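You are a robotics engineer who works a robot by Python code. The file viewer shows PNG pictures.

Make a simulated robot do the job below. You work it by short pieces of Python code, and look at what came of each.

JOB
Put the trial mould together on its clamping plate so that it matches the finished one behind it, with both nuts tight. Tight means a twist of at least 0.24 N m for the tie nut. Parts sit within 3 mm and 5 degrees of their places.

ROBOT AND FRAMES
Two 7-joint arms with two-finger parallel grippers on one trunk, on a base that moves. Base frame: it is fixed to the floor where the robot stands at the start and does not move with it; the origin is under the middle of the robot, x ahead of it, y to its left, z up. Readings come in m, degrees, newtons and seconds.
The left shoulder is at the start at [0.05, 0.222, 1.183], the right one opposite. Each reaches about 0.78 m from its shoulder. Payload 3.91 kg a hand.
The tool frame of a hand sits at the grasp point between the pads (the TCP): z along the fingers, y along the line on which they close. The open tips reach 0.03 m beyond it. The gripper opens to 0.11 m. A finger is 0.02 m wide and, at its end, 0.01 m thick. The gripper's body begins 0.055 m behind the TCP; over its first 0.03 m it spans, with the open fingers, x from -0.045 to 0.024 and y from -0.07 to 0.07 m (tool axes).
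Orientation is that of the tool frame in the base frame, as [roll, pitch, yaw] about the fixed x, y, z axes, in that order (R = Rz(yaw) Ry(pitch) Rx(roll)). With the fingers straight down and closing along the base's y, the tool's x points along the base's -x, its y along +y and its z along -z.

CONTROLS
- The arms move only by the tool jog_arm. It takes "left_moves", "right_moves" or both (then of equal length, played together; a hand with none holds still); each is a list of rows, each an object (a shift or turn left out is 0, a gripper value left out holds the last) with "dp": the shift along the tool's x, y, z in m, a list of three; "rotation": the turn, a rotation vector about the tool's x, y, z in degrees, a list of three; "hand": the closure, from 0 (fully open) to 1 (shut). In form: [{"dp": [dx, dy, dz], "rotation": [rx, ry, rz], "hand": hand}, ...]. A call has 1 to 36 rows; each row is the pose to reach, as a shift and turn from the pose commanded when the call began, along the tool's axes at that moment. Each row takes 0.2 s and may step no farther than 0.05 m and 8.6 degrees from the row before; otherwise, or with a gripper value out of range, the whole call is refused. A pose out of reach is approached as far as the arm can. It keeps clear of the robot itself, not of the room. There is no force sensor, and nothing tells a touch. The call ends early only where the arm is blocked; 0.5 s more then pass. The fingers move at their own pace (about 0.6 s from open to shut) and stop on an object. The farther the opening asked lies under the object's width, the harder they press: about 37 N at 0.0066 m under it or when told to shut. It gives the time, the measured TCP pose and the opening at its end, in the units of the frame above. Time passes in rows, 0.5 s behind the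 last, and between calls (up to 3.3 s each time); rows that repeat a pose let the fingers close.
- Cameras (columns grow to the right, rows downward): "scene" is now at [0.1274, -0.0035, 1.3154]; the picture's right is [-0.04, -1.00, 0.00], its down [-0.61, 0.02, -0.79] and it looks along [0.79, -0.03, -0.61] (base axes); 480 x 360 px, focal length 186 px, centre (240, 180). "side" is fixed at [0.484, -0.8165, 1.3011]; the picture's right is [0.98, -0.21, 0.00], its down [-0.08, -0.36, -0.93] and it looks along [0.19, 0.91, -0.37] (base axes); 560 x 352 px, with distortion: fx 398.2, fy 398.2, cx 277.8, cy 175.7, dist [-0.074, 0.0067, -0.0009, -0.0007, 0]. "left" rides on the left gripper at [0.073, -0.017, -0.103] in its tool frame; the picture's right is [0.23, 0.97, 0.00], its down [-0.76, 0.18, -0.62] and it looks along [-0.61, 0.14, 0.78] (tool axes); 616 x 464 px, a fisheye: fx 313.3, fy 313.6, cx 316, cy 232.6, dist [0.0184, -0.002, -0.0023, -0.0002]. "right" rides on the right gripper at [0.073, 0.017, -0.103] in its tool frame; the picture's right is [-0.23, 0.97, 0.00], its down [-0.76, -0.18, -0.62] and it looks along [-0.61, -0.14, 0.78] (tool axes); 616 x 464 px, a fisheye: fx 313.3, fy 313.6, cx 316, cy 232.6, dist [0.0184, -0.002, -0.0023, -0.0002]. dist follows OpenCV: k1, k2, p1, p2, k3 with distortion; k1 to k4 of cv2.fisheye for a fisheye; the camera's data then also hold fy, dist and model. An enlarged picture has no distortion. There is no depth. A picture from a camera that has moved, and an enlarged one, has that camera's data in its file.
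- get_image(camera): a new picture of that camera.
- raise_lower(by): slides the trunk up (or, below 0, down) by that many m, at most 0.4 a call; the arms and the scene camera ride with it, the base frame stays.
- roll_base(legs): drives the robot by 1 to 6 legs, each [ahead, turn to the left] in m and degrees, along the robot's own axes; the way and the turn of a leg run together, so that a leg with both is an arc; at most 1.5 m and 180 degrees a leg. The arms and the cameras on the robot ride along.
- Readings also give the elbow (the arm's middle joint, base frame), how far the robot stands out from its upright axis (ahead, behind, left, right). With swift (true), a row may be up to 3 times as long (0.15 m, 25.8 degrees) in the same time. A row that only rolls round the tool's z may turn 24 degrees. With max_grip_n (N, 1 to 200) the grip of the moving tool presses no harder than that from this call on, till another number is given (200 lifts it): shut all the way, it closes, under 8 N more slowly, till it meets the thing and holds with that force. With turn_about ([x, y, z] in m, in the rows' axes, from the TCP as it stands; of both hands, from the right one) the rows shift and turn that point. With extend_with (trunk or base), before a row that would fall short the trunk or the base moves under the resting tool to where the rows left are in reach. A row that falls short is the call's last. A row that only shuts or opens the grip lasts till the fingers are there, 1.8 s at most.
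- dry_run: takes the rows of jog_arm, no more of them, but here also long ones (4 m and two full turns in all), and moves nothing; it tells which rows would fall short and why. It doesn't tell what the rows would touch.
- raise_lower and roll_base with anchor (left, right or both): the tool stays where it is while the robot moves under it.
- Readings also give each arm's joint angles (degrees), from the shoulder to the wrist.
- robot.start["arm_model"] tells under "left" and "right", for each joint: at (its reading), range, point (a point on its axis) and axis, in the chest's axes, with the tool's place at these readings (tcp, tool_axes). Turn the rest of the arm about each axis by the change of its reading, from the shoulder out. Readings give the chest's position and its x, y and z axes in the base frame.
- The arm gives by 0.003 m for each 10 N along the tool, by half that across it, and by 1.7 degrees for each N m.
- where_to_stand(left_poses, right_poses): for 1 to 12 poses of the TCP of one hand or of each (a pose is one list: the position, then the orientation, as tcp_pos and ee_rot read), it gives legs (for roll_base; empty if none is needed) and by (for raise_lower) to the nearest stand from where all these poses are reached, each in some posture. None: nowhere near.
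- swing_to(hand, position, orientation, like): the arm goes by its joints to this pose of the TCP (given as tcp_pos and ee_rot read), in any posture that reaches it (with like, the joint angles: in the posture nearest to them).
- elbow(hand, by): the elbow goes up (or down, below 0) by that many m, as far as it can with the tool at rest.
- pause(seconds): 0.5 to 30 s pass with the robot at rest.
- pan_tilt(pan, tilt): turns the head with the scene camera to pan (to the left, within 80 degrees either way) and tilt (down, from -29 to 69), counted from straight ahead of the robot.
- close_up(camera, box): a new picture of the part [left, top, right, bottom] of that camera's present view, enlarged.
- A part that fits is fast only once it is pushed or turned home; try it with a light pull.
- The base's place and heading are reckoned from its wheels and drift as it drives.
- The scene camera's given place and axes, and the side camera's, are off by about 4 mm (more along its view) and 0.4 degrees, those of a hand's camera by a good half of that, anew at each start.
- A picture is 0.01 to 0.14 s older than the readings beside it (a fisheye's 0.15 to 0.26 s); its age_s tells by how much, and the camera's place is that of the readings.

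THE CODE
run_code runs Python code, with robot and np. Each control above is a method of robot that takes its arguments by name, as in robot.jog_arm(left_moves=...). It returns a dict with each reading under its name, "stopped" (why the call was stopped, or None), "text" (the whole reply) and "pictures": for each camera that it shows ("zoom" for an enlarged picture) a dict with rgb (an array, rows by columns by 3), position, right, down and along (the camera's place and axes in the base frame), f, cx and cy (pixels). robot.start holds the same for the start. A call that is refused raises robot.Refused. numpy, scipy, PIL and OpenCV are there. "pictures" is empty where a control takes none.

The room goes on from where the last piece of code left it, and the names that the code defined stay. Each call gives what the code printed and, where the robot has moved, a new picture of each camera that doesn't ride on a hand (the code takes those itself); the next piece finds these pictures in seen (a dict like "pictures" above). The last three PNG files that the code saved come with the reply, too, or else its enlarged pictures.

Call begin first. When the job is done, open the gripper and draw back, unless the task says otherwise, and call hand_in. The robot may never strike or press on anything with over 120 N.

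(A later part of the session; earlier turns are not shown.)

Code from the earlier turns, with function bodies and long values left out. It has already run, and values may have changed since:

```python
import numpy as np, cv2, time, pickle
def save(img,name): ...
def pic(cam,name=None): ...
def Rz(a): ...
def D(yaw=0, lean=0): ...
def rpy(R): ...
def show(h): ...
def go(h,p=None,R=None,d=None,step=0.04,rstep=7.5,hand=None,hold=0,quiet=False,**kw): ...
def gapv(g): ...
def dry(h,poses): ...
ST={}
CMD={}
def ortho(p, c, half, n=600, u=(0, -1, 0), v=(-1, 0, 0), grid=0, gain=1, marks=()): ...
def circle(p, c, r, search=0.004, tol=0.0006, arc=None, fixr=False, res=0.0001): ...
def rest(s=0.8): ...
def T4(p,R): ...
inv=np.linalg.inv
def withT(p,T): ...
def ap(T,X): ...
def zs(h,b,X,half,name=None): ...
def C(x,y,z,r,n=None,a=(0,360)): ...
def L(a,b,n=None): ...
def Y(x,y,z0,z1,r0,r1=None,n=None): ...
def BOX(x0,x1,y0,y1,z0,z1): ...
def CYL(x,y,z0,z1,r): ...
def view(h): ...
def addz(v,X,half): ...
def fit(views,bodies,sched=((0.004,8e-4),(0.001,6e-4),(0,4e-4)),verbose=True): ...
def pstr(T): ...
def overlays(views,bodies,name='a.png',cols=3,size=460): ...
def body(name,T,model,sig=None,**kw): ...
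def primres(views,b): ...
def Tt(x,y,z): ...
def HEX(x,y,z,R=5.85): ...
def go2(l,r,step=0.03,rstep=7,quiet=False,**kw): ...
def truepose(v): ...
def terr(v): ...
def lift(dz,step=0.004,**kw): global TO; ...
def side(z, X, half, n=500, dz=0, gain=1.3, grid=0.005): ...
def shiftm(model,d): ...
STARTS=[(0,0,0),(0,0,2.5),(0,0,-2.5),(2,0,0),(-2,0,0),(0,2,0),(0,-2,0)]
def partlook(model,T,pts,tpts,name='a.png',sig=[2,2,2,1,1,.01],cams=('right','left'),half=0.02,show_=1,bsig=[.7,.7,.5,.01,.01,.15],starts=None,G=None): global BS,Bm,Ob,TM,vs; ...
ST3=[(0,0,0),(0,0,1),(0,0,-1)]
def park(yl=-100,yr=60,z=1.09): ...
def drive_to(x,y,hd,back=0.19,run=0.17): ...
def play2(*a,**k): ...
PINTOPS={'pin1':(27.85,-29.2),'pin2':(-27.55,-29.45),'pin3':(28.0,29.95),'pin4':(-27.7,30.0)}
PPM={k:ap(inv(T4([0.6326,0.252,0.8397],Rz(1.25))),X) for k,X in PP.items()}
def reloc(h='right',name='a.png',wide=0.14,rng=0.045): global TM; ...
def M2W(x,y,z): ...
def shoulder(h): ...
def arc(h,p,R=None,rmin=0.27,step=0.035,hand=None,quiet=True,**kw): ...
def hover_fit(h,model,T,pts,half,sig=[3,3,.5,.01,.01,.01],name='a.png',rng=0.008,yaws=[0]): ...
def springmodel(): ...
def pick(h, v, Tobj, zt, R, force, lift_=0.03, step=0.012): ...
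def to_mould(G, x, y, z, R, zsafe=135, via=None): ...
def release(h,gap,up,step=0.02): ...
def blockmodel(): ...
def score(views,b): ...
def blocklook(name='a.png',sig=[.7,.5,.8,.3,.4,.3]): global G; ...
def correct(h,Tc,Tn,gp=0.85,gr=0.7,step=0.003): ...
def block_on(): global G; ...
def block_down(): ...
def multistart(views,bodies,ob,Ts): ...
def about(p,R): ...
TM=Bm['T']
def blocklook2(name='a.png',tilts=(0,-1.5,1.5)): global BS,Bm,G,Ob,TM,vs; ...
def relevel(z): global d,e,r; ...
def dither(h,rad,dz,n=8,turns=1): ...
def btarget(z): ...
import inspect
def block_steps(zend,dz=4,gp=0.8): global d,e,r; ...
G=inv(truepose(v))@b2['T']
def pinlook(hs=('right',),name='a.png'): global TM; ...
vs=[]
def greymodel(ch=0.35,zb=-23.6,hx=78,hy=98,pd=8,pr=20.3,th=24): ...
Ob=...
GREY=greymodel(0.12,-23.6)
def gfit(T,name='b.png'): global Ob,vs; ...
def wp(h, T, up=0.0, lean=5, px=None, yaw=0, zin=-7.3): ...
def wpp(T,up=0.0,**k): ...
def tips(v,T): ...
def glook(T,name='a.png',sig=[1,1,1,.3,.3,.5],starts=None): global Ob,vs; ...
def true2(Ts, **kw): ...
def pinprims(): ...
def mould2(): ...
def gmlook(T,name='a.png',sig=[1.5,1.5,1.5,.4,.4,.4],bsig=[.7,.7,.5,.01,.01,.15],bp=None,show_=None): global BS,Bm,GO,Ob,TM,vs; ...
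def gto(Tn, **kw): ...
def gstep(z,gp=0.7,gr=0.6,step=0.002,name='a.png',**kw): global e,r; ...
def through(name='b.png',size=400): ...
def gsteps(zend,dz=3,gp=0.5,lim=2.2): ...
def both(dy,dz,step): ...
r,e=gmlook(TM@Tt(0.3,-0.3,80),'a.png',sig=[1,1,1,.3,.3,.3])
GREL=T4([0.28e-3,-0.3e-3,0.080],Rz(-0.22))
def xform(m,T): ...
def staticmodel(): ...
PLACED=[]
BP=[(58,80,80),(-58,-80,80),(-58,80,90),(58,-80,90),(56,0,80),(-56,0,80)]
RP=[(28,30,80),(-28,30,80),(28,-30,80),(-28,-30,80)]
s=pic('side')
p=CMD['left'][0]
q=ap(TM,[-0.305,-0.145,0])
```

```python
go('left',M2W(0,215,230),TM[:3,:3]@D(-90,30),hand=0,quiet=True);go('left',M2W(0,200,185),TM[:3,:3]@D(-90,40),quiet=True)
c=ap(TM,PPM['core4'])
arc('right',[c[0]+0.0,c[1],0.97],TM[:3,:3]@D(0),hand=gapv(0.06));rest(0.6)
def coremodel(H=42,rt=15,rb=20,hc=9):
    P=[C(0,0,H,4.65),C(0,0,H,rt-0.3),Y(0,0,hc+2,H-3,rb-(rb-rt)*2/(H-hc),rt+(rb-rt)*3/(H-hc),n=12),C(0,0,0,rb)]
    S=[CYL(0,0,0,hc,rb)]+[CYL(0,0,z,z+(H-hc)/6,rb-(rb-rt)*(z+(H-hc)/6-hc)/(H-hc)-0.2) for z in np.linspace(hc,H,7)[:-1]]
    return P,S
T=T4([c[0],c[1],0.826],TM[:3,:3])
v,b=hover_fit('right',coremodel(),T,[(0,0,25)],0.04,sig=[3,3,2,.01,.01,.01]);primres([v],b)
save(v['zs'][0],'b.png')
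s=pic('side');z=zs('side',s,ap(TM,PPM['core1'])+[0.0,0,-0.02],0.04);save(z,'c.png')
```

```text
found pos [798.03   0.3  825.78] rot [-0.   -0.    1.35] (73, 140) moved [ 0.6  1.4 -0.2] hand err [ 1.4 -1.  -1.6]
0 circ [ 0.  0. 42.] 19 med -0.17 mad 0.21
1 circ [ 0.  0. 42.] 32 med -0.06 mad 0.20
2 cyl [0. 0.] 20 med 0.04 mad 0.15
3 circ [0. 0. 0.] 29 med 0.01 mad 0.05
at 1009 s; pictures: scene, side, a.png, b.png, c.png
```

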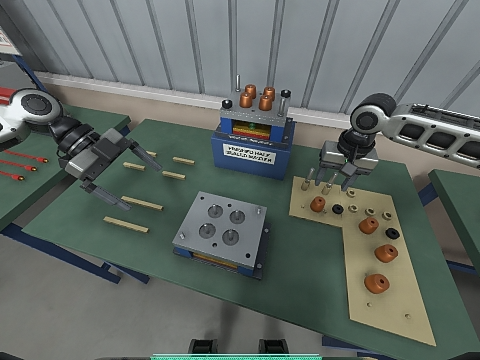

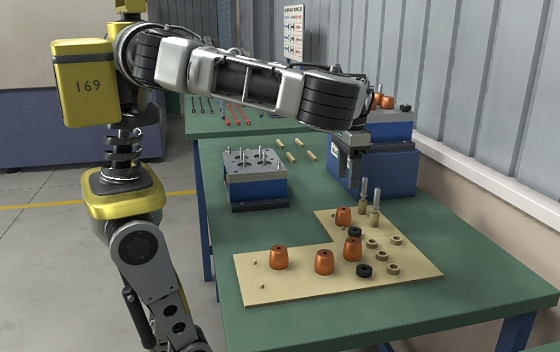

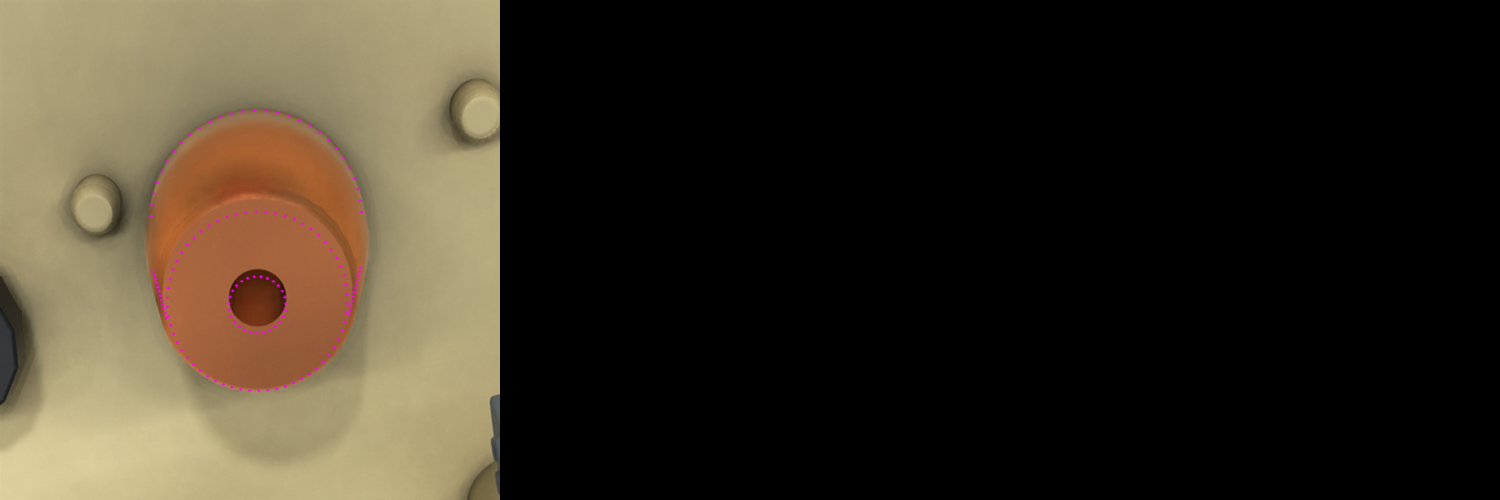

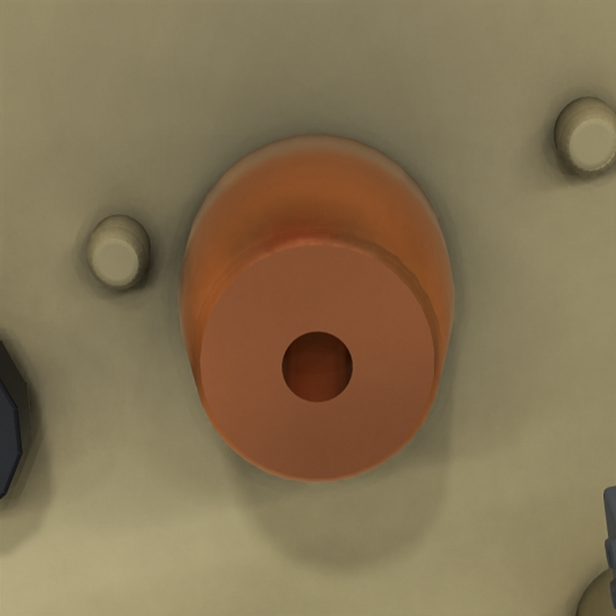

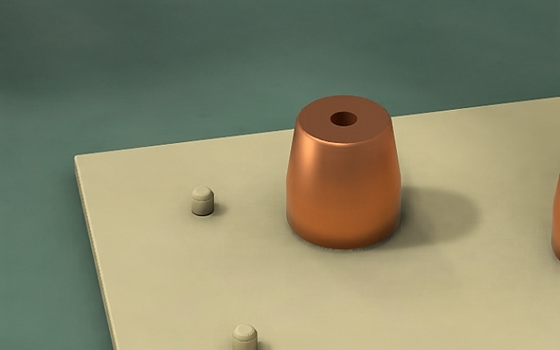

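```python
v1=v;c=b['T'][:3,3].copy()
Rr=TM[:3,:3]@D(0,22)
print(dry('right',[(c+[-0.045,0,0.125],Rr)]))
go('right',c+[-0.045,0,0.125],Rr,quiet=True);rest(0.6)
v2=view('right');z2=addz(v2,c+[0,0,0.022],0.035)
# triangulate the bore and the top rim
c1=circle(withT(v1['zs'][0],v1['T0']),c+[0,0,0.041],0.00465);print(c1)
im=z2['rgb'].copy();save(im,'a.png')
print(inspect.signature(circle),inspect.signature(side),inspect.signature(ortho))
o=[]
for zz in(0.039,0.040,0.041,0.042,0.043):
    a=circle(withT(v1['zs'][0],v1['T0']),[c[0]-0.001,c[1],0.826+zz],0.00465);b_=circle(z2,[c[0]-0.001,c[1],0.826+zz],0.00465);print(zz,a,b_)
```

```text
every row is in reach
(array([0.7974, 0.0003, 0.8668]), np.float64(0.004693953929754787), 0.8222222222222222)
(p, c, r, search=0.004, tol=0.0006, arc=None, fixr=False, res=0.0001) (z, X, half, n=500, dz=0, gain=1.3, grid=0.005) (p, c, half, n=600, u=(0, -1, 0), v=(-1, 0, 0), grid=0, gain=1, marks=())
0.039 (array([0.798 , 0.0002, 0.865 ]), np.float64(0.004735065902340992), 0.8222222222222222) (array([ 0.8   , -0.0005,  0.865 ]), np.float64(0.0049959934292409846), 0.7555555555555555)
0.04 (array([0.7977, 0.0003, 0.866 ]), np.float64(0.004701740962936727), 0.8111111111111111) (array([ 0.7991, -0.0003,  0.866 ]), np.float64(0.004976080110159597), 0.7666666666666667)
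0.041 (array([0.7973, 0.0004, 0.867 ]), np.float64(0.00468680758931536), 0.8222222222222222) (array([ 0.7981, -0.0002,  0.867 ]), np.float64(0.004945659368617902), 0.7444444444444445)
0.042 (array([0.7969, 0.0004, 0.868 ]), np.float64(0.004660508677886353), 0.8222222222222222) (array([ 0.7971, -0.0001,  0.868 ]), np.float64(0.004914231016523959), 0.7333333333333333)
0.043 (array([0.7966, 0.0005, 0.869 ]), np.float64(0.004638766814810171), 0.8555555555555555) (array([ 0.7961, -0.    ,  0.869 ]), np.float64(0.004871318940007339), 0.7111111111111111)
at 1011 s; pictures: scene, side, a.png
```

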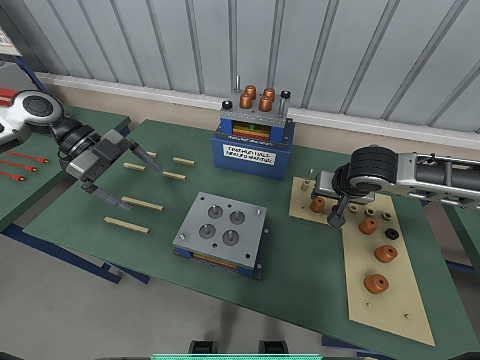

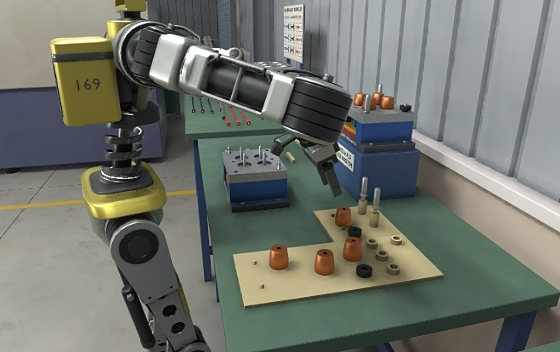

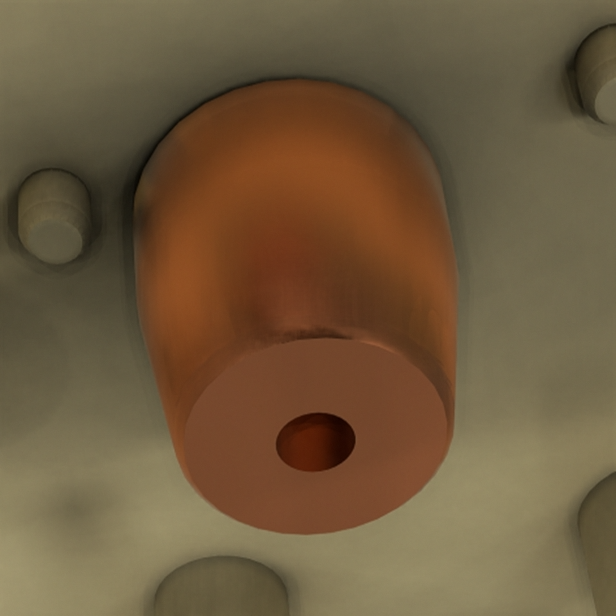

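```python
def coremodel(H=41,rt=15.5,rb=19.7,hc=16,bore=4.7,r2=16.5,z0=0.6):
    P=[C(0,0,H,bore),C(0,0,H,rt,a=(0,360)),Y(0,0,hc+1,H-3,rb-(rb-r2)*1/(H-1.2-hc),r2+(rb-r2)*1.8/(H-1.2-hc),n=12),Y(0,0,2,hc-1,rb,n=8),C(0,0,z0,rb)]
    zz=np.linspace(hc,H,7);S=[CYL(0,0,z0,hc,rb)]+[CYL(0,0,a,b_,min(rb-(rb-r2)*(b_-hc)/(H-1.2-hc),rb if b_<H else rt+0.3)-0.1) for a,b_ in zip(zz[:-1],zz[1:])]
    return P,S
def trial(par,views,T,mk,sig=[2,2,.7,.01,.01,.01]):
    for v in views: v['T']=v.setdefault('T0',v['T'].copy()).copy()
    b=body('part',T,mk(**par),sig);fit(views,[b],((0.0015,1e-3),(0,8e-4),(0,6e-4)),verbose=False)
    rr=np.concatenate([r for v in views for _,m,r in v['M']]);return np.exp(-(rr/2.5e-4)**2).sum()/b['q'][1],b
def tune(par,steps,views,T,mk,n=3,**k):
    best,b=trial(par,views,T,mk,**k)
    for it in range(n):
        for key,s in steps.items():
            for sg in(1,-1):
                while True:
                    p2=dict(par);p2[key]+=sg*s/(1+it*0.7);sc,b2=trial(p2,views,T,mk,**k)
                    if sc>best+1e-3: best,par,b=sc,p2,b2
                    else: break
        print(round(best,3),{k_:round(x,2) for k_,x in par.items()},pstr(b['T']))
    trial(par,views,T,mk,**k);return par,b
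T=T4([0.7972,0.0001,0.826],TM[:3,:3])
CPAR,b=tune(dict(H=41,rt=15.5,rb=19.7,hc=16,bore=4.7,r2=16.5),dict(H=0.7,rt=0.3,rb=0.3,hc=2,bore=0.1,r2=0.3),[v1,v2],T,coremodel)
sc,b=trial(CPAR,[v1,v2],T,coremodel);overlays([v1,v2],[b],'a.png',cols=2,size=616);primres([v1,v2],b)
```

```text
0.854 {'H': 40.3, 'rt': 15.5, 'rb': 20.0, 'hc': 16, 'bore': 4.7, 'r2': 16.5} pos [797.79   0.01 826.2 ] rot [-0.   -0.    1.35]
0.854 {'H': 40.3, 'rt': 15.5, 'rb': 20.0, 'hc': 16, 'bore': 4.7, 'r2': 16.5} pos [797.79   0.01 826.2 ] rot [-0.   -0.    1.35]
0.854 {'H': 40.3, 'rt': 15.5, 'rb': 20.0, 'hc': 16, 'bore': 4.7, 'r2': 16.5} pos [797.79   0.01 826.2 ] rot [-0.   -0.    1.35]
0 circ [ 0.  0. 40.] 56 med 0.04 mad 0.04
1 circ [ 0.  0. 40.] 120 med -0.04 mad 0.05
2 cyl [0. 0.] 48 med 0.00 mad 0.02
3 cyl [0. 0.] 32 med -0.03 mad 0.04
4 circ [0. 0. 1.] 60 med 0.03 mad 0.08
at 1011 s; pictures: a.png
```

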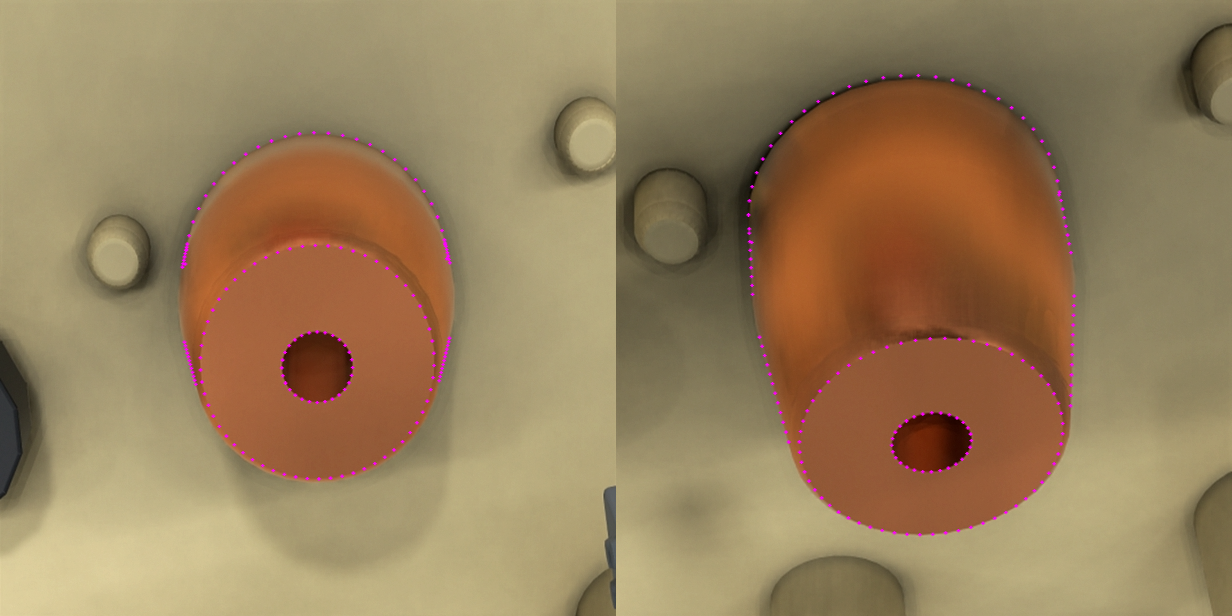

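```python
CORE=coremodel(**CPAR)
go('left',M2W(0,158,138),TM[:3,:3]@D(-90,45),step=0.025,quiet=True)
def get_core(c):
    R=TM[:3,:3]@D(0)
    arc('right',[c[0],c[1],max(0.955,min(CMD['right'][0][2],1.0))],R,hand=gapv(0.056));go('right',[c[0],c[1],0.925],R,quiet=True);rest(0.6)
    v,b=hover_fit('right',CORE,T4([c[0],c[1],0.826],TM[:3,:3]),[(0,0,25)],0.04,sig=[3,3,.5,.01,.01,.01],name='b.png')
    assert b['q'][0]>0.7*b['q'][1]
    return pick('right',v,b['T'],0.041,R,20,lift_=0.035)
def corelook(x,y,name='a.png',starts=None):
    global G,r
    r=partlook(CORE,None,[(0,0,22)],RP+BP,name=name,sig=[1.2,1.2,1.2,.8,.8,.01],half=0.036,G=G,starts=starts or ST3);G=inv(truepose(vs[0]))@Ob['T']
    return r
def ctarget(x,y,z): return TM@Tt(x+GREL[0,3]*1e3,y+GREL[1,3]*1e3,z)
G=get_core(b['T'][:3,3])
to_mould(G,28,-30,118,TM[:3,:3]@D(0),zsafe=135)
r=corelook(28,-30,starts=STARTS)
```

```text
found pos [797.59   0.12 825.98] rot [ 0.   -0.    1.35] (143, 157) moved [-0.2  0.1 -0. ] hand err [ 0.  -0.5 -1. ]
right t=1020 pos [0.8004 0.002  0.8682] meas-cmd mm [2.8 1.4 0.2] rot [-0.03 -0.12  0.1 ] gap 0.0394 q [65.6, 49.3, -89.2, 93.0, 72.6, -73.4, 61.5] stopped None
IN MOULD pos [ 27.07 -29.25 117.45] rot [-0.28 -0.23  0.3 ] q (210, 217) (1057, 1164) | in hand [ 2.   0.1 41.2] [0.25 0.26] hand err [ 0.9  0.9 -0.2]
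at 1029 s; pictures: scene, side, b.png, a.png
```

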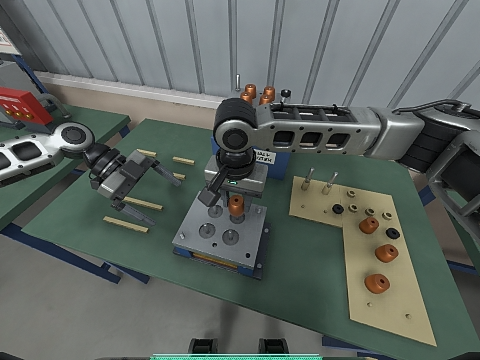

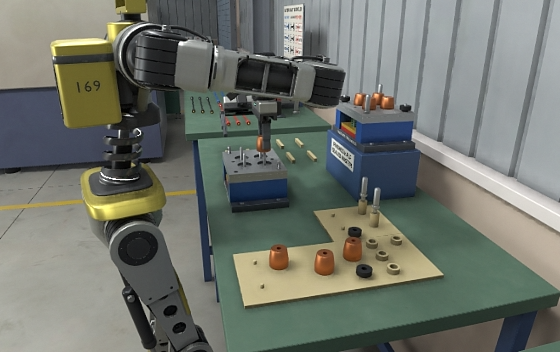

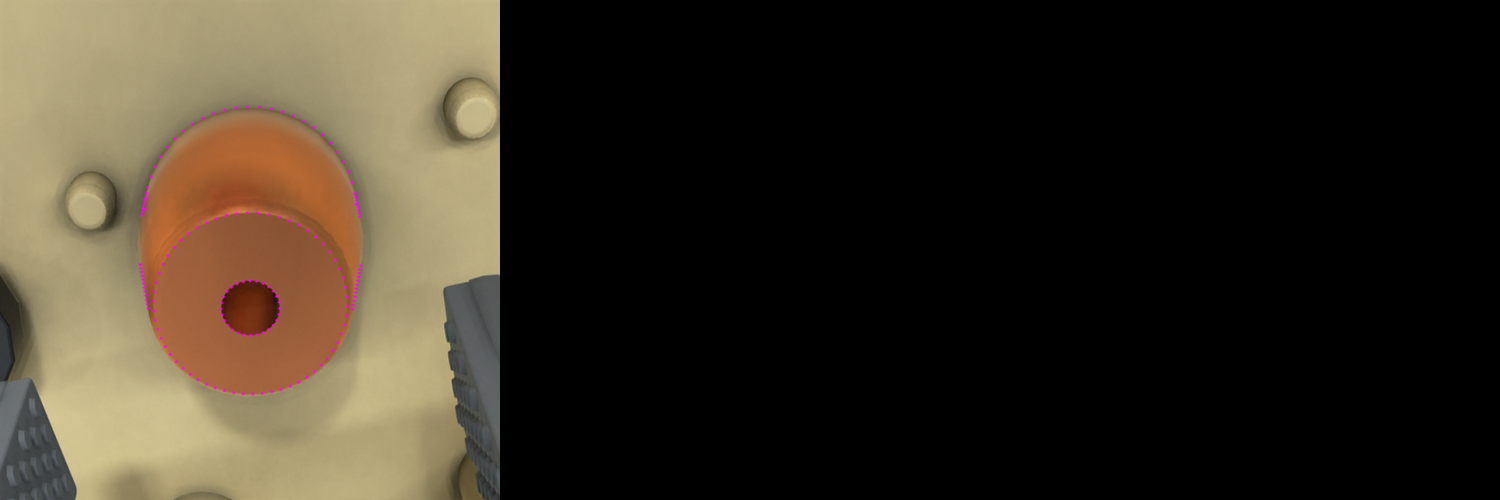

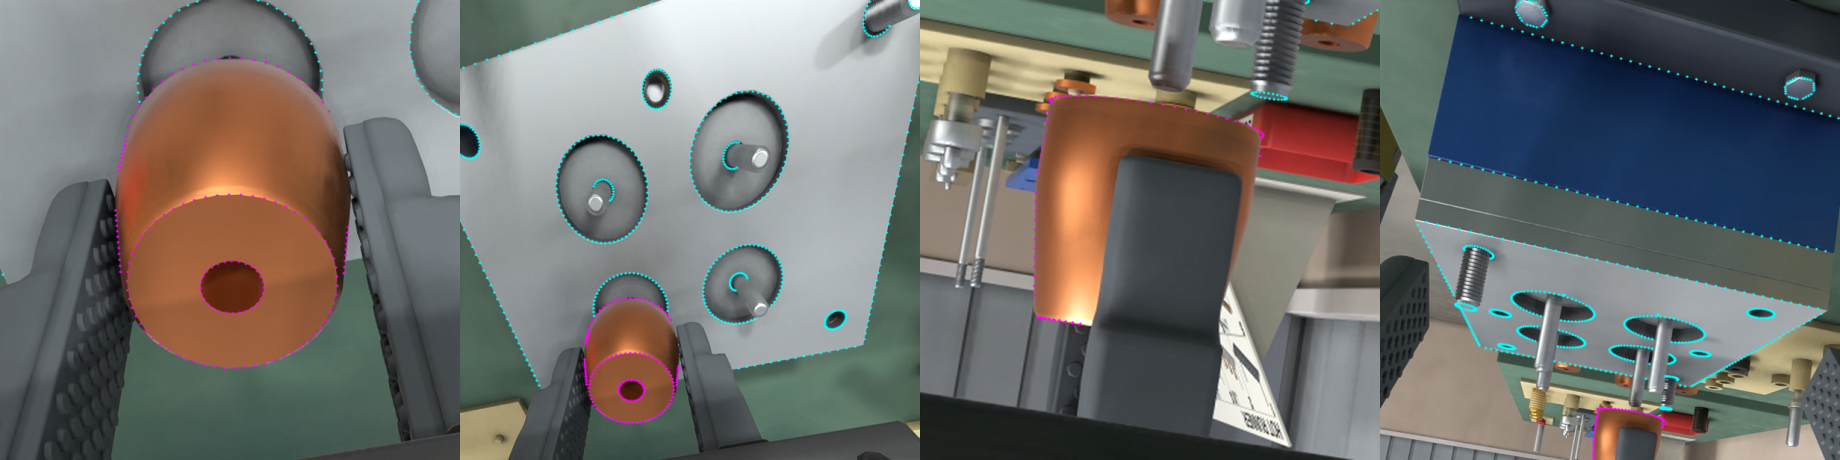

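```python
def csteps(x,y,zs_,gp=0.6,look=None):
    look=look or corelook
    for z in zs_:
        correct('right',Ob['T'],ctarget(x,y,z),gp=gp,gr=0.5,step=0.0035);rest(0.5);r=look(x,y)
        if r[2,3]*1e3>z+2.0 and terr(vs[0])[0][2]>1.2: print('catching at',r[2,3]*1e3);return False
    return True
def centre(x,y,z,tol=0.7,n=3,look=None):
    look=look or corelook
    for k in range(n):
        correct('right',Ob['T'],ctarget(x,y,z),gp=0.85,gr=0.5,step=0.002);rest(0.5);r=look(x,y)
        if np.linalg.norm((Ob['T']-ctarget(x,y,z))[:2,3])*1e3<tol: return True
    return False
centre(28,-30,115.5)
ok=csteps(28,-30,[111,106,96,86,82.5]);print(ok)
if ok: centre(28,-30,81.8,tol=0.4);ok=csteps(28,-30,[78.5,75,72],gp=0.5);print(ok)
```

```text
IN MOULD pos [ 27.84 -30.07 115.54] rot [-0.18 -0.19 -0.21] q (207, 216) (1048, 1164) | in hand [ 2.   0.2 41.3] [0.18 0.1 ] hand err [0.5 0.7 0.2]
IN MOULD pos [ 28.35 -30.25 110.41] rot [-0.25 -0.3  -0.21] q (199, 214) (1034, 1152) | in hand [ 1.9  0.1 41.3] [0.29 0.19] hand err [ 0.6  0.4 -0.9]
IN MOULD pos [ 29.07 -30.91 105.33] rot [0.29 0.03 0.27] q (201, 216) (1021, 1141) | in hand [ 2.1  0.1 41.3] [0.11 0.17] hand err [ 1.4  0.2 -1.3]
IN MOULD pos [ 28.36 -30.65  95.97] rot [ 0.22 -0.13 -0.17] q (196, 208) (1024, 1140) | in hand [ 2.   0.1 41.1] [0.29 0.23] hand err [ 1.5 -0.1 -1.6]
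IN MOULD pos [ 28.18 -29.57  86.84] rot [-0.36  0.21 -0.14] q (192, 208) (1006, 1126) | in hand [ 2.1  0.1 41.1] [0.27 0.2 ] hand err [ 1.5  1.4 -0.6]
IN MOULD pos [ 28.93 -29.43  82.93] rot [ 0.04 -0.17  0.18] q (199, 208) (1009, 1113) | in hand [ 2.   0.1 41.1] [0.38 0.24] hand err [ 1.8  1.2 -0.2]
True
IN MOULD pos [ 28.38 -30.77  80.81] rot [ 0.1  -0.25  0.17] q (199, 207) (1005, 1116) | in hand [ 2.   0.1 41.1] [0.44 0.21] hand err [ 1.9  0.7 -1.1]
IN MOULD pos [ 28.01 -30.87  82.08] rot [ 0.06 -0.16  0.17] q (200, 209) (1006, 1116) | in hand [ 2.   0.1 41.1] [0.36 0.24] hand err [ 1.5 -0.1 -0.8]
IN MOULD pos [ 28.1  -30.93  81.8 ] rot [-0.02  0.15 -0.15] q (199, 209) (997, 1115) | in hand [ 2.   0.1 41.2] [0.34 0.23] hand err [ 1.7 -0.3 -0.6]
IN MOULD pos [ 28.29 -30.91  78.75] rot [ 0.02  0.07 -0.17] q (193, 202) (992, 1111) | in hand [ 2.   0.2 41.1] [0.44 0.19] hand err [ 1.7 -0.3 -0.4]
IN MOULD pos [ 28.15 -30.04  74.63] rot [ 0.04  0.19 -0.15] q (162, 174) (976, 1100) | in hand [ 2.   0.2 41.2] [0.31 0.16] hand err [ 1.8  0.4 -0.9]
IN MOULD pos [ 28.05 -30.01  72.6 ] rot [-0.18  0.04 -0.15] q (165, 171) (970, 1093) | in hand [ 2.   0.1 41.2] [0.44 0.2 ] hand err [ 1.5  0.7 -0.1]
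True
at 1046 s; pictures: scene, side, a.png
```

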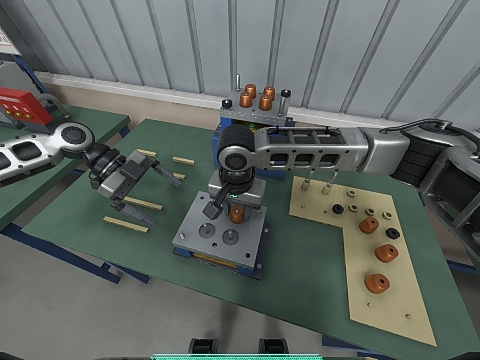

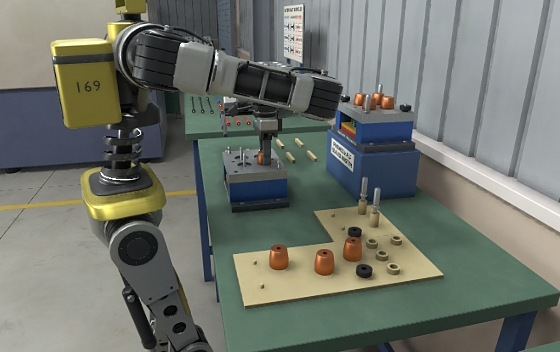

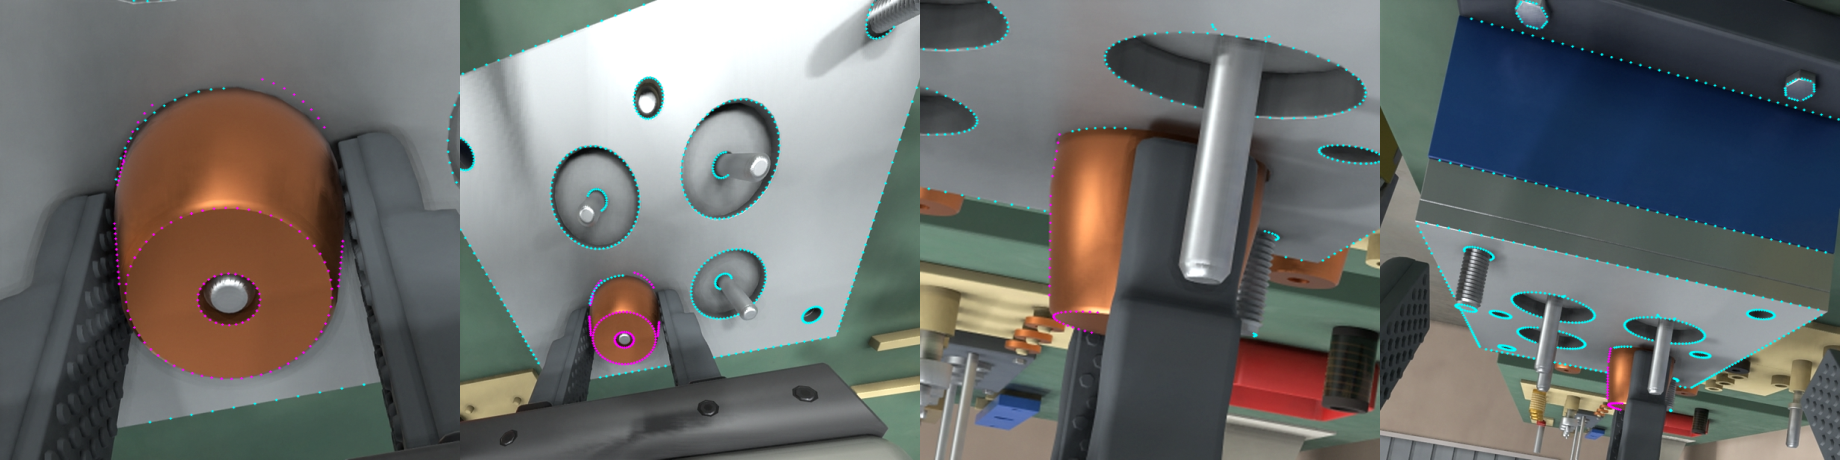

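```python
def finish_core(x,y):
    global r
    go('right',d=[0,0,-0.0018],step=0.001,quiet=True);rest(0.5);r=corelook(x,y,None)
    assert r[2,3]<0.0730,r[2,3]
    go('right',d=[0,0,0.001],quiet=True)
    release('right',0.047,0.06);rest(0.5)
    r=partlook(CORE,ctarget(x,y,72),[(0,0,22)],RP+BP,name='c.png',sig=[1,1,1,.5,.5,.01],half=0.036,starts=ST3)
    PLACED.append(('core',r.copy(),CORE));return r
def put_core(x,y):
    to_mould(G,x,y,118,TM[:3,:3]@D(0),zsafe=135);corelook(x,y,starts=STARTS)
    centre(x,y,115.5)
    ok=csteps(x,y,[111,106,96,86,82.5])
    if ok: centre(x,y,81.8,tol=0.5,n=2);ok=csteps(x,y,[78.5,75,72],gp=0.5)
    print(ok);return ok
finish_core(28,-30)
go('right',d=[0,0,0.02],quiet=True)
G=get_core(ap(TM,PPM['core3']))
ok=put_core(28,30)
```

```text
IN MOULD pos [ 28.35 -29.98  71.85] rot [-0.06  0.08 -0.13] q (162, 171) (989, 1100) | in hand [ 2.1  0.2 41.2] [0.36 0.16] hand err [1.7 0.4 0.7]
IN MOULD pos [ 27.82 -30.26  71.81] rot [-0.11 -0.18  0.01] q (255, 270) (1003, 1111) | in hand [  1.1   0.3 100.6] [0.7  0.26] hand err [ 0.3 -0.3 -0.8]
found pos [ 765.27 -144.45  826.38] rot [-0.   -0.03  1.31] (141, 157) moved [2.  1.1 0.4] hand err [ 2.9  0.4 -0.3]
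right t=1062 pos [ 0.7643 -0.146   0.8657] meas-cmd mm [ 1.9 -1.1 -2. ] rot [ 0.11 -0.2   0.03] gap 0.0392 q [57.2, 73.3, -86.3, 102.4, 73.8, -65.1, 47.9] stopped None
IN MOULD pos [ 29.8   31.8  120.56] rot [-0.05 -0.19  0.18] q (196, 204) (1041, 1151) | in hand [-1.2  0.1 39.1] [0.11 0.23] hand err [1.2 1.7 0.6]
IN MOULD pos [ 28.44  28.17 114.53] rot [-0.14 -0.26  0.17] q (209, 223) (1021, 1126) | in hand [-1.2  0.1 39. ] [0.18 0.3 ] hand err [ 1.  -0.5 -0.4]
IN MOULD pos [ 27.92  30.17 115.52] rot [-0.04  0.02 -0.32] q (206, 222) (1042, 1153) | in hand [-1.1  0.2 39. ] [-0.06  0.22] hand err [ 0.6  0.8 -0.5]
IN MOULD pos [ 28.18  29.21 110.29] rot [-0.01  0.07 -0.33] q (205, 222) (1017, 1117) | in hand [-1.1  0.2 39. ] [-0.1   0.16] hand err [ 0.7 -0.  -1.1]
IN MOULD pos [ 28.64  30.19 106.5 ] rot [-0.07 -0.08  0.16] q (204, 220) (1016, 1114) | in hand [-1.2  0.1 39. ] [0.09 0.23] hand err [ 1.   1.  -0.4]
IN MOULD pos [28.26 29.42 95.76] rot [-0.07 -0.02  0.17] q (209, 222) (980, 1079) | in hand [-1.1  0.2 39. ] [0.04 0.2 ] hand err [ 0.9  0.1 -0.7]
IN MOULD pos [29.46 30.46 86.18] rot [0.01 0.11 0.18] q (198, 218) (929, 1035) | in hand [-1.1  0.2 39. ] [-0.08  0.14] hand err [ 2.6  1.1 -0.7]
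IN MOULD pos [28.66 30.34 83.78] rot [0.   0.09 0.19] q (202, 222) (944, 1044) | in hand [-1.1  0.2 39. ] [-0.07  0.15] hand err [2.4 1.6 0.5]
IN MOULD pos [27.6  29.1  80.72] rot [ 0.    0.12 -0.31] q (206, 222) (935, 1032) | in hand [-1.   0.2 38.9] [-0.07  0.13] hand err [ 1.6  0.6 -0.5]
IN MOULD pos [28.42 30.33 81.65] rot [-0.06  0.03 -0.29] q (209, 223) (938, 1031) | in hand [-1.1  0.2 38.9] [0.01 0.19] hand err [ 1.9  1.4 -0.6]
IN MOULD pos [28.78 29.45 78.6 ] rot [-0.05 -0.04  0.21] q (191, 212) (928, 1020) | in hand [-1.1  0.2 38.9] [0.08 0.18] hand err [ 2.8  1.  -0.9]
IN MOULD pos [27.87 28.86 74.51] rot [0.09 0.24 0.21] q (173, 183) (929, 1030) | in hand [-1.   0.2 39.1] [-0.18  0.05] hand err [ 1.9  0.3 -0.9]
IN MOULD pos [27.85 29.87 72.42] rot [0.04 0.12 0.23] q (162, 178) (903, 989) | in hand [-1.   0.2 39. ] [-0.12  0.07] hand err [ 1.7  0.6 -0.6]
True
at 1089 s; pictures: scene, side, c.png, b.png, a.png
```

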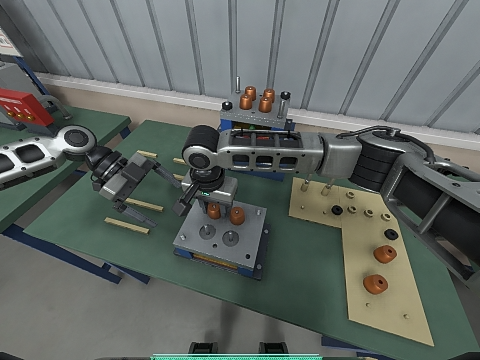

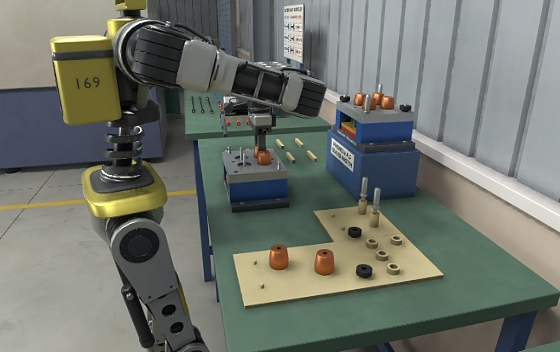

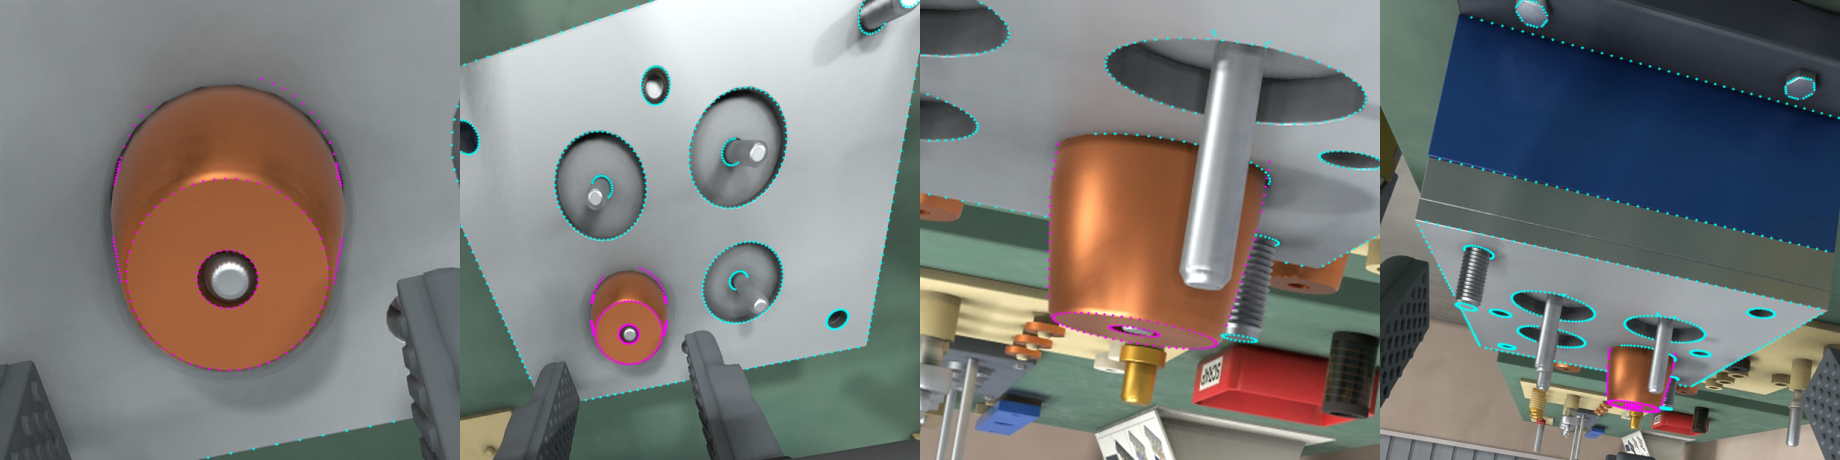

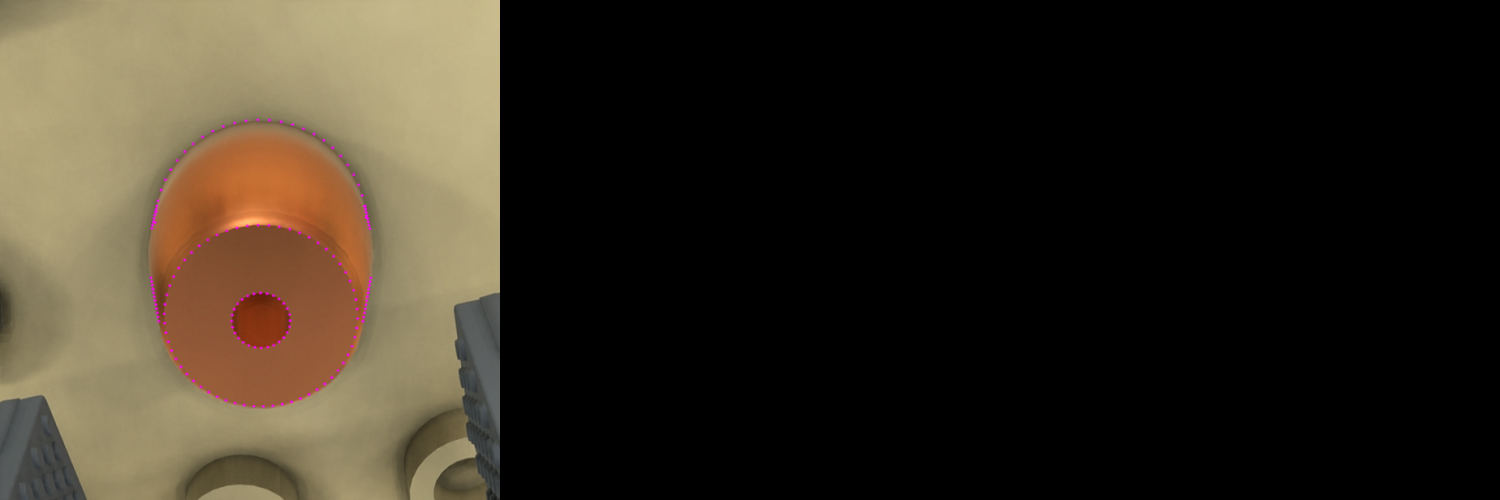

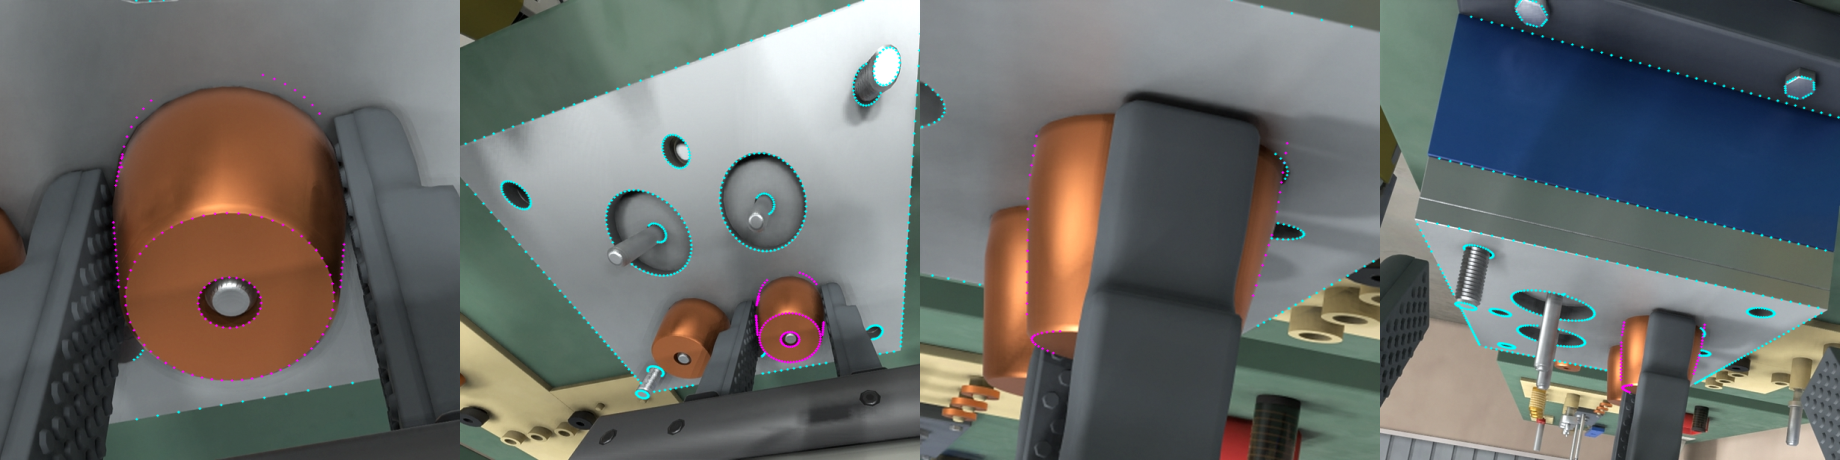

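```python
finish_core(28,30)
go('right',d=[0,0,0.02],quiet=True)
c=ap(TM,PPM['core2']);print(c,shoulder('right'))
G=get_core(c)
ok=put_core(-28,-30)
```

```text
IN MOULD pos [27.75 29.59 71.79] rot [0.24 0.19 0.22] q (162, 174) (912, 1008) | in hand [-0.9  0.3 39. ] [-0.2  -0.09] hand err [1.4 0.8 0.8]
IN MOULD pos [27.79 29.59 71.83] rot [0.07 0.04 0.03] q (260, 272) (985, 1079) | in hand [ 0.3  0.7 98.7] [-0.03  0.14] hand err [ 2.3 -0.3 -0.6]
[ 0.6919 -0.1787  0.8692] [ 0.4138 -0.0864  1.2384]
found pos [ 691.88 -178.57  826.34] rot [-0.03 -0.05  1.33] (151, 157) moved [-0.   0.1  0.3] hand err [-0.7 -1.9 -1.1]
right t=1106 pos [ 0.6941 -0.1773  0.868 ] meas-cmd mm [ 1.5 -0.6 -0.5] rot [-0.13 -0.29 -0.14] gap 0.0378 q [53.3, 86.1, -89.3, 116.3, 69.8, -59.4, 51.3] stopped None
IN MOULD pos [-29.17 -29.27 115.73] rot [-0.2  -0.23  0.09] q (210, 226) (898, 973) | in hand [ 2.   0.1 41.5] [0.16 0.26] hand err [ 1.2  0.6 -1.9]
IN MOULD pos [-27.71 -30.   116.75] rot [-0.23 -0.2   0.1 ] q (213, 227) (961, 1037) | in hand [ 2.   0.1 41.5] [0.15 0.3 ] hand err [ 1.   1.  -0.6]
IN MOULD pos [-27.53 -29.89 111.1 ] rot [-0.33 -0.36  0.13] q (213, 226) (909, 972) | in hand [ 1.9  0.1 41.4] [0.29 0.36] hand err [ 0.7  1.1 -0.4]
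IN MOULD pos [-27.51 -30.7  105.14] rot [-0.11  0.01 -0.16] q (207, 225) (900, 968) | in hand [ 2.   0.1 41.5] [0.28 0.36] hand err [ 1.5  0.4 -1.4]
IN MOULD pos [-28.19 -30.8   97.1 ] rot [-0.07  0.21 -0.13] q (203, 221) (873, 946) | in hand [ 2.   0.1 41.5] [0.1  0.34] hand err [ 1.1  0.2 -0.3]
IN MOULD pos [-27.85 -30.38  85.93] rot [-0.23 -0.04 -0.13] q (195, 219) (806, 891) | in hand [ 1.9  0.  41.4] [0.36 0.47] hand err [ 1.   0.2 -0.5]
IN MOULD pos [-27.75 -30.41  82.82] rot [-0.24 -0.02 -0.12] q (203, 221) (799, 884) | in hand [ 1.9  0.  41.4] [0.34 0.48] hand err [ 0.9  0.3 -0.2]
IN MOULD pos [-27.45 -30.35  81.29] rot [0.03 0.02 0.18] q (203, 218) (793, 879) | in hand [ 1.9  0.  41.4] [0.35 0.48] hand err [ 1.5  0.2 -0.5]
IN MOULD pos [-28.07 -29.78  77.87] rot [0.07 0.42 0.18] q (184, 207) (766, 849) | in hand [ 2.   0.  41.4] [-0.1   0.43] hand err [ 1.6  0.7 -1.1]
IN MOULD pos [-28.23 -30.17  76.13] rot [0.46 0.24 0.24] q (181, 196) (797, 865) | in hand [ 2.2  0.2 41.5] [-0.39  0.19] hand err [1.2 0.7 0.1]
IN MOULD pos [-27.34 -30.56  71.92] rot [-0.12 -0.01 -0.09] q (163, 184) (785, 871) | in hand [ 2.1  0.  41.5] [-0.24  0.46] hand err [1.5 0.2 0.3]
True
at 1130 s; pictures: scene, side, c.png, b.png, a.png
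```

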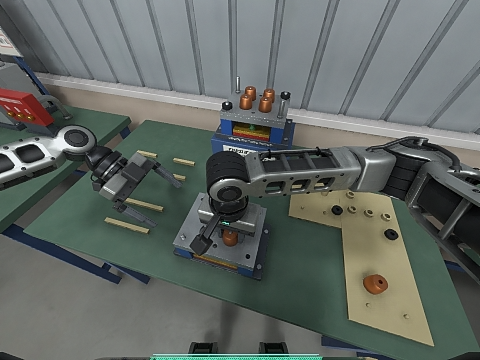

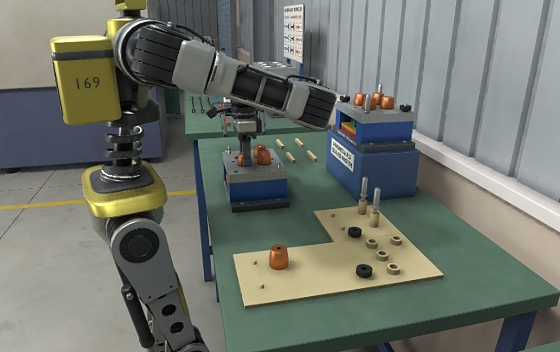

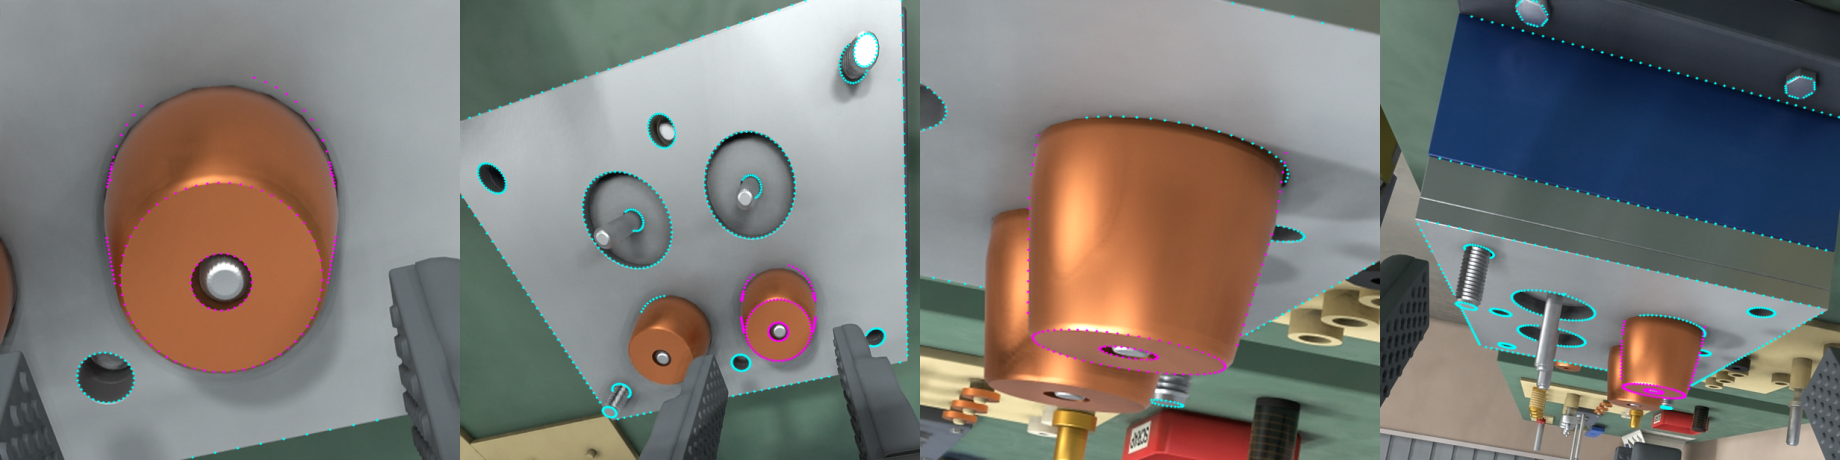

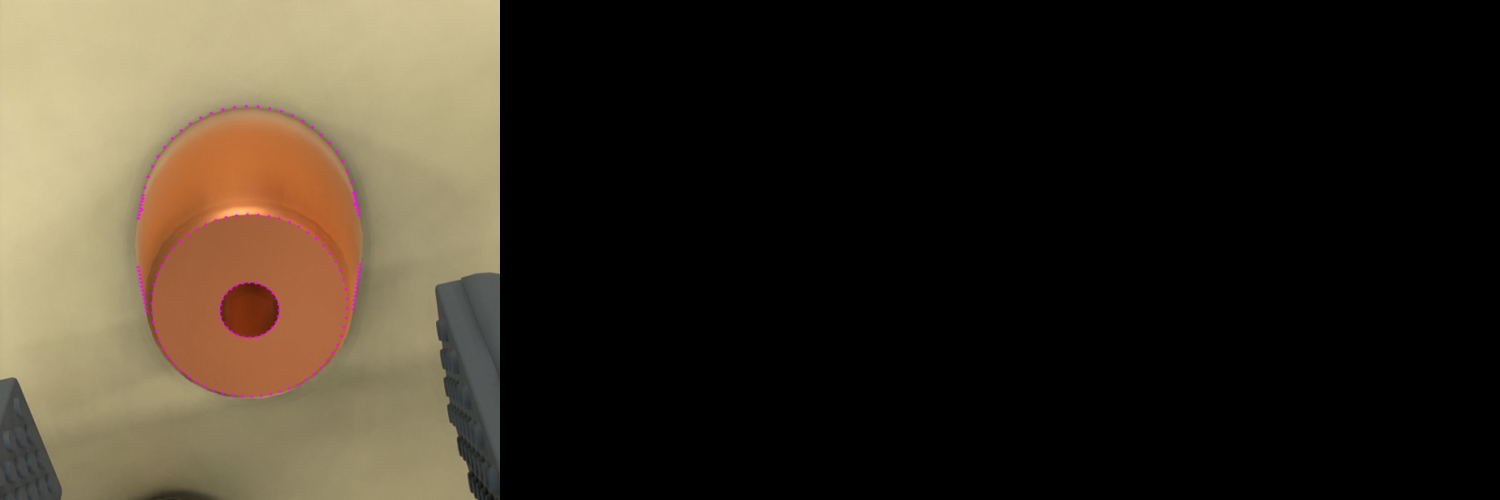

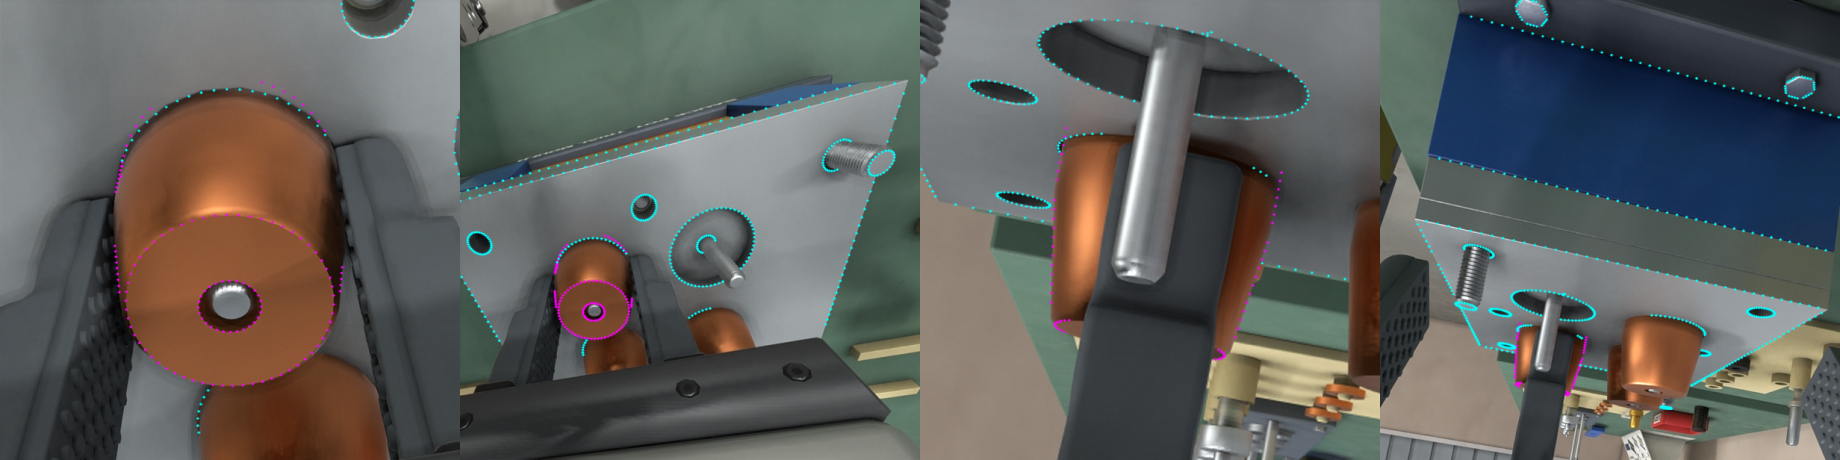

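```python
finish_core(-28,-30)
go('right',d=[0,0,0.02],quiet=True)
c=ap(TM,PPM['core1']);print(c,shoulder('right'),np.linalg.norm((c-shoulder('right'))[:2]))
R=TM[:3,:3]@D(0)
arc('right',[c[0]+0.075,c[1]+0.0,0.96],R,hand=gapv(0.056));show('right')
print(dry('right',[([c[0]+0.04,c[1],0.93],R),([c[0],c[1],0.925],R),([c[0],c[1],0.867],R),([c[0],c[1],0.90],R),([c[0]+0.07,c[1],0.95],R)]))
```

```text
IN MOULD pos [-27.24 -30.61  71.84] rot [-0.35 -0.25 -0.05] q (160, 184) (794, 879) | in hand [ 2.  -0.  41.5] [0.08 0.57] hand err [1.3 0.3 1.9]
IN MOULD pos [-27.41 -30.48  71.82] rot [-0.05 -0.01  0.01] q (256, 277) (950, 1025) | in hand [  3.1  -1.1 100. ] [-0.08  0.32] hand err [ 2.2  1.5 -0.8]
[ 0.6079 -0.143   0.8691] [ 0.4136 -0.0862  1.2377] 0.2024356242773524
right t=1140 pos [ 0.6842 -0.1451  0.9593] meas-cmd mm [ 1.3 -2.1 -0.7] rot [-0.08 -0.14 -0.05] gap 0.0558 q [60.1, 90.0, -80.4, 128.7, 76.8, -74.3, 56.3] stopped None
every row is in reach
at 1140 s; pictures: scene, side, c.png
```

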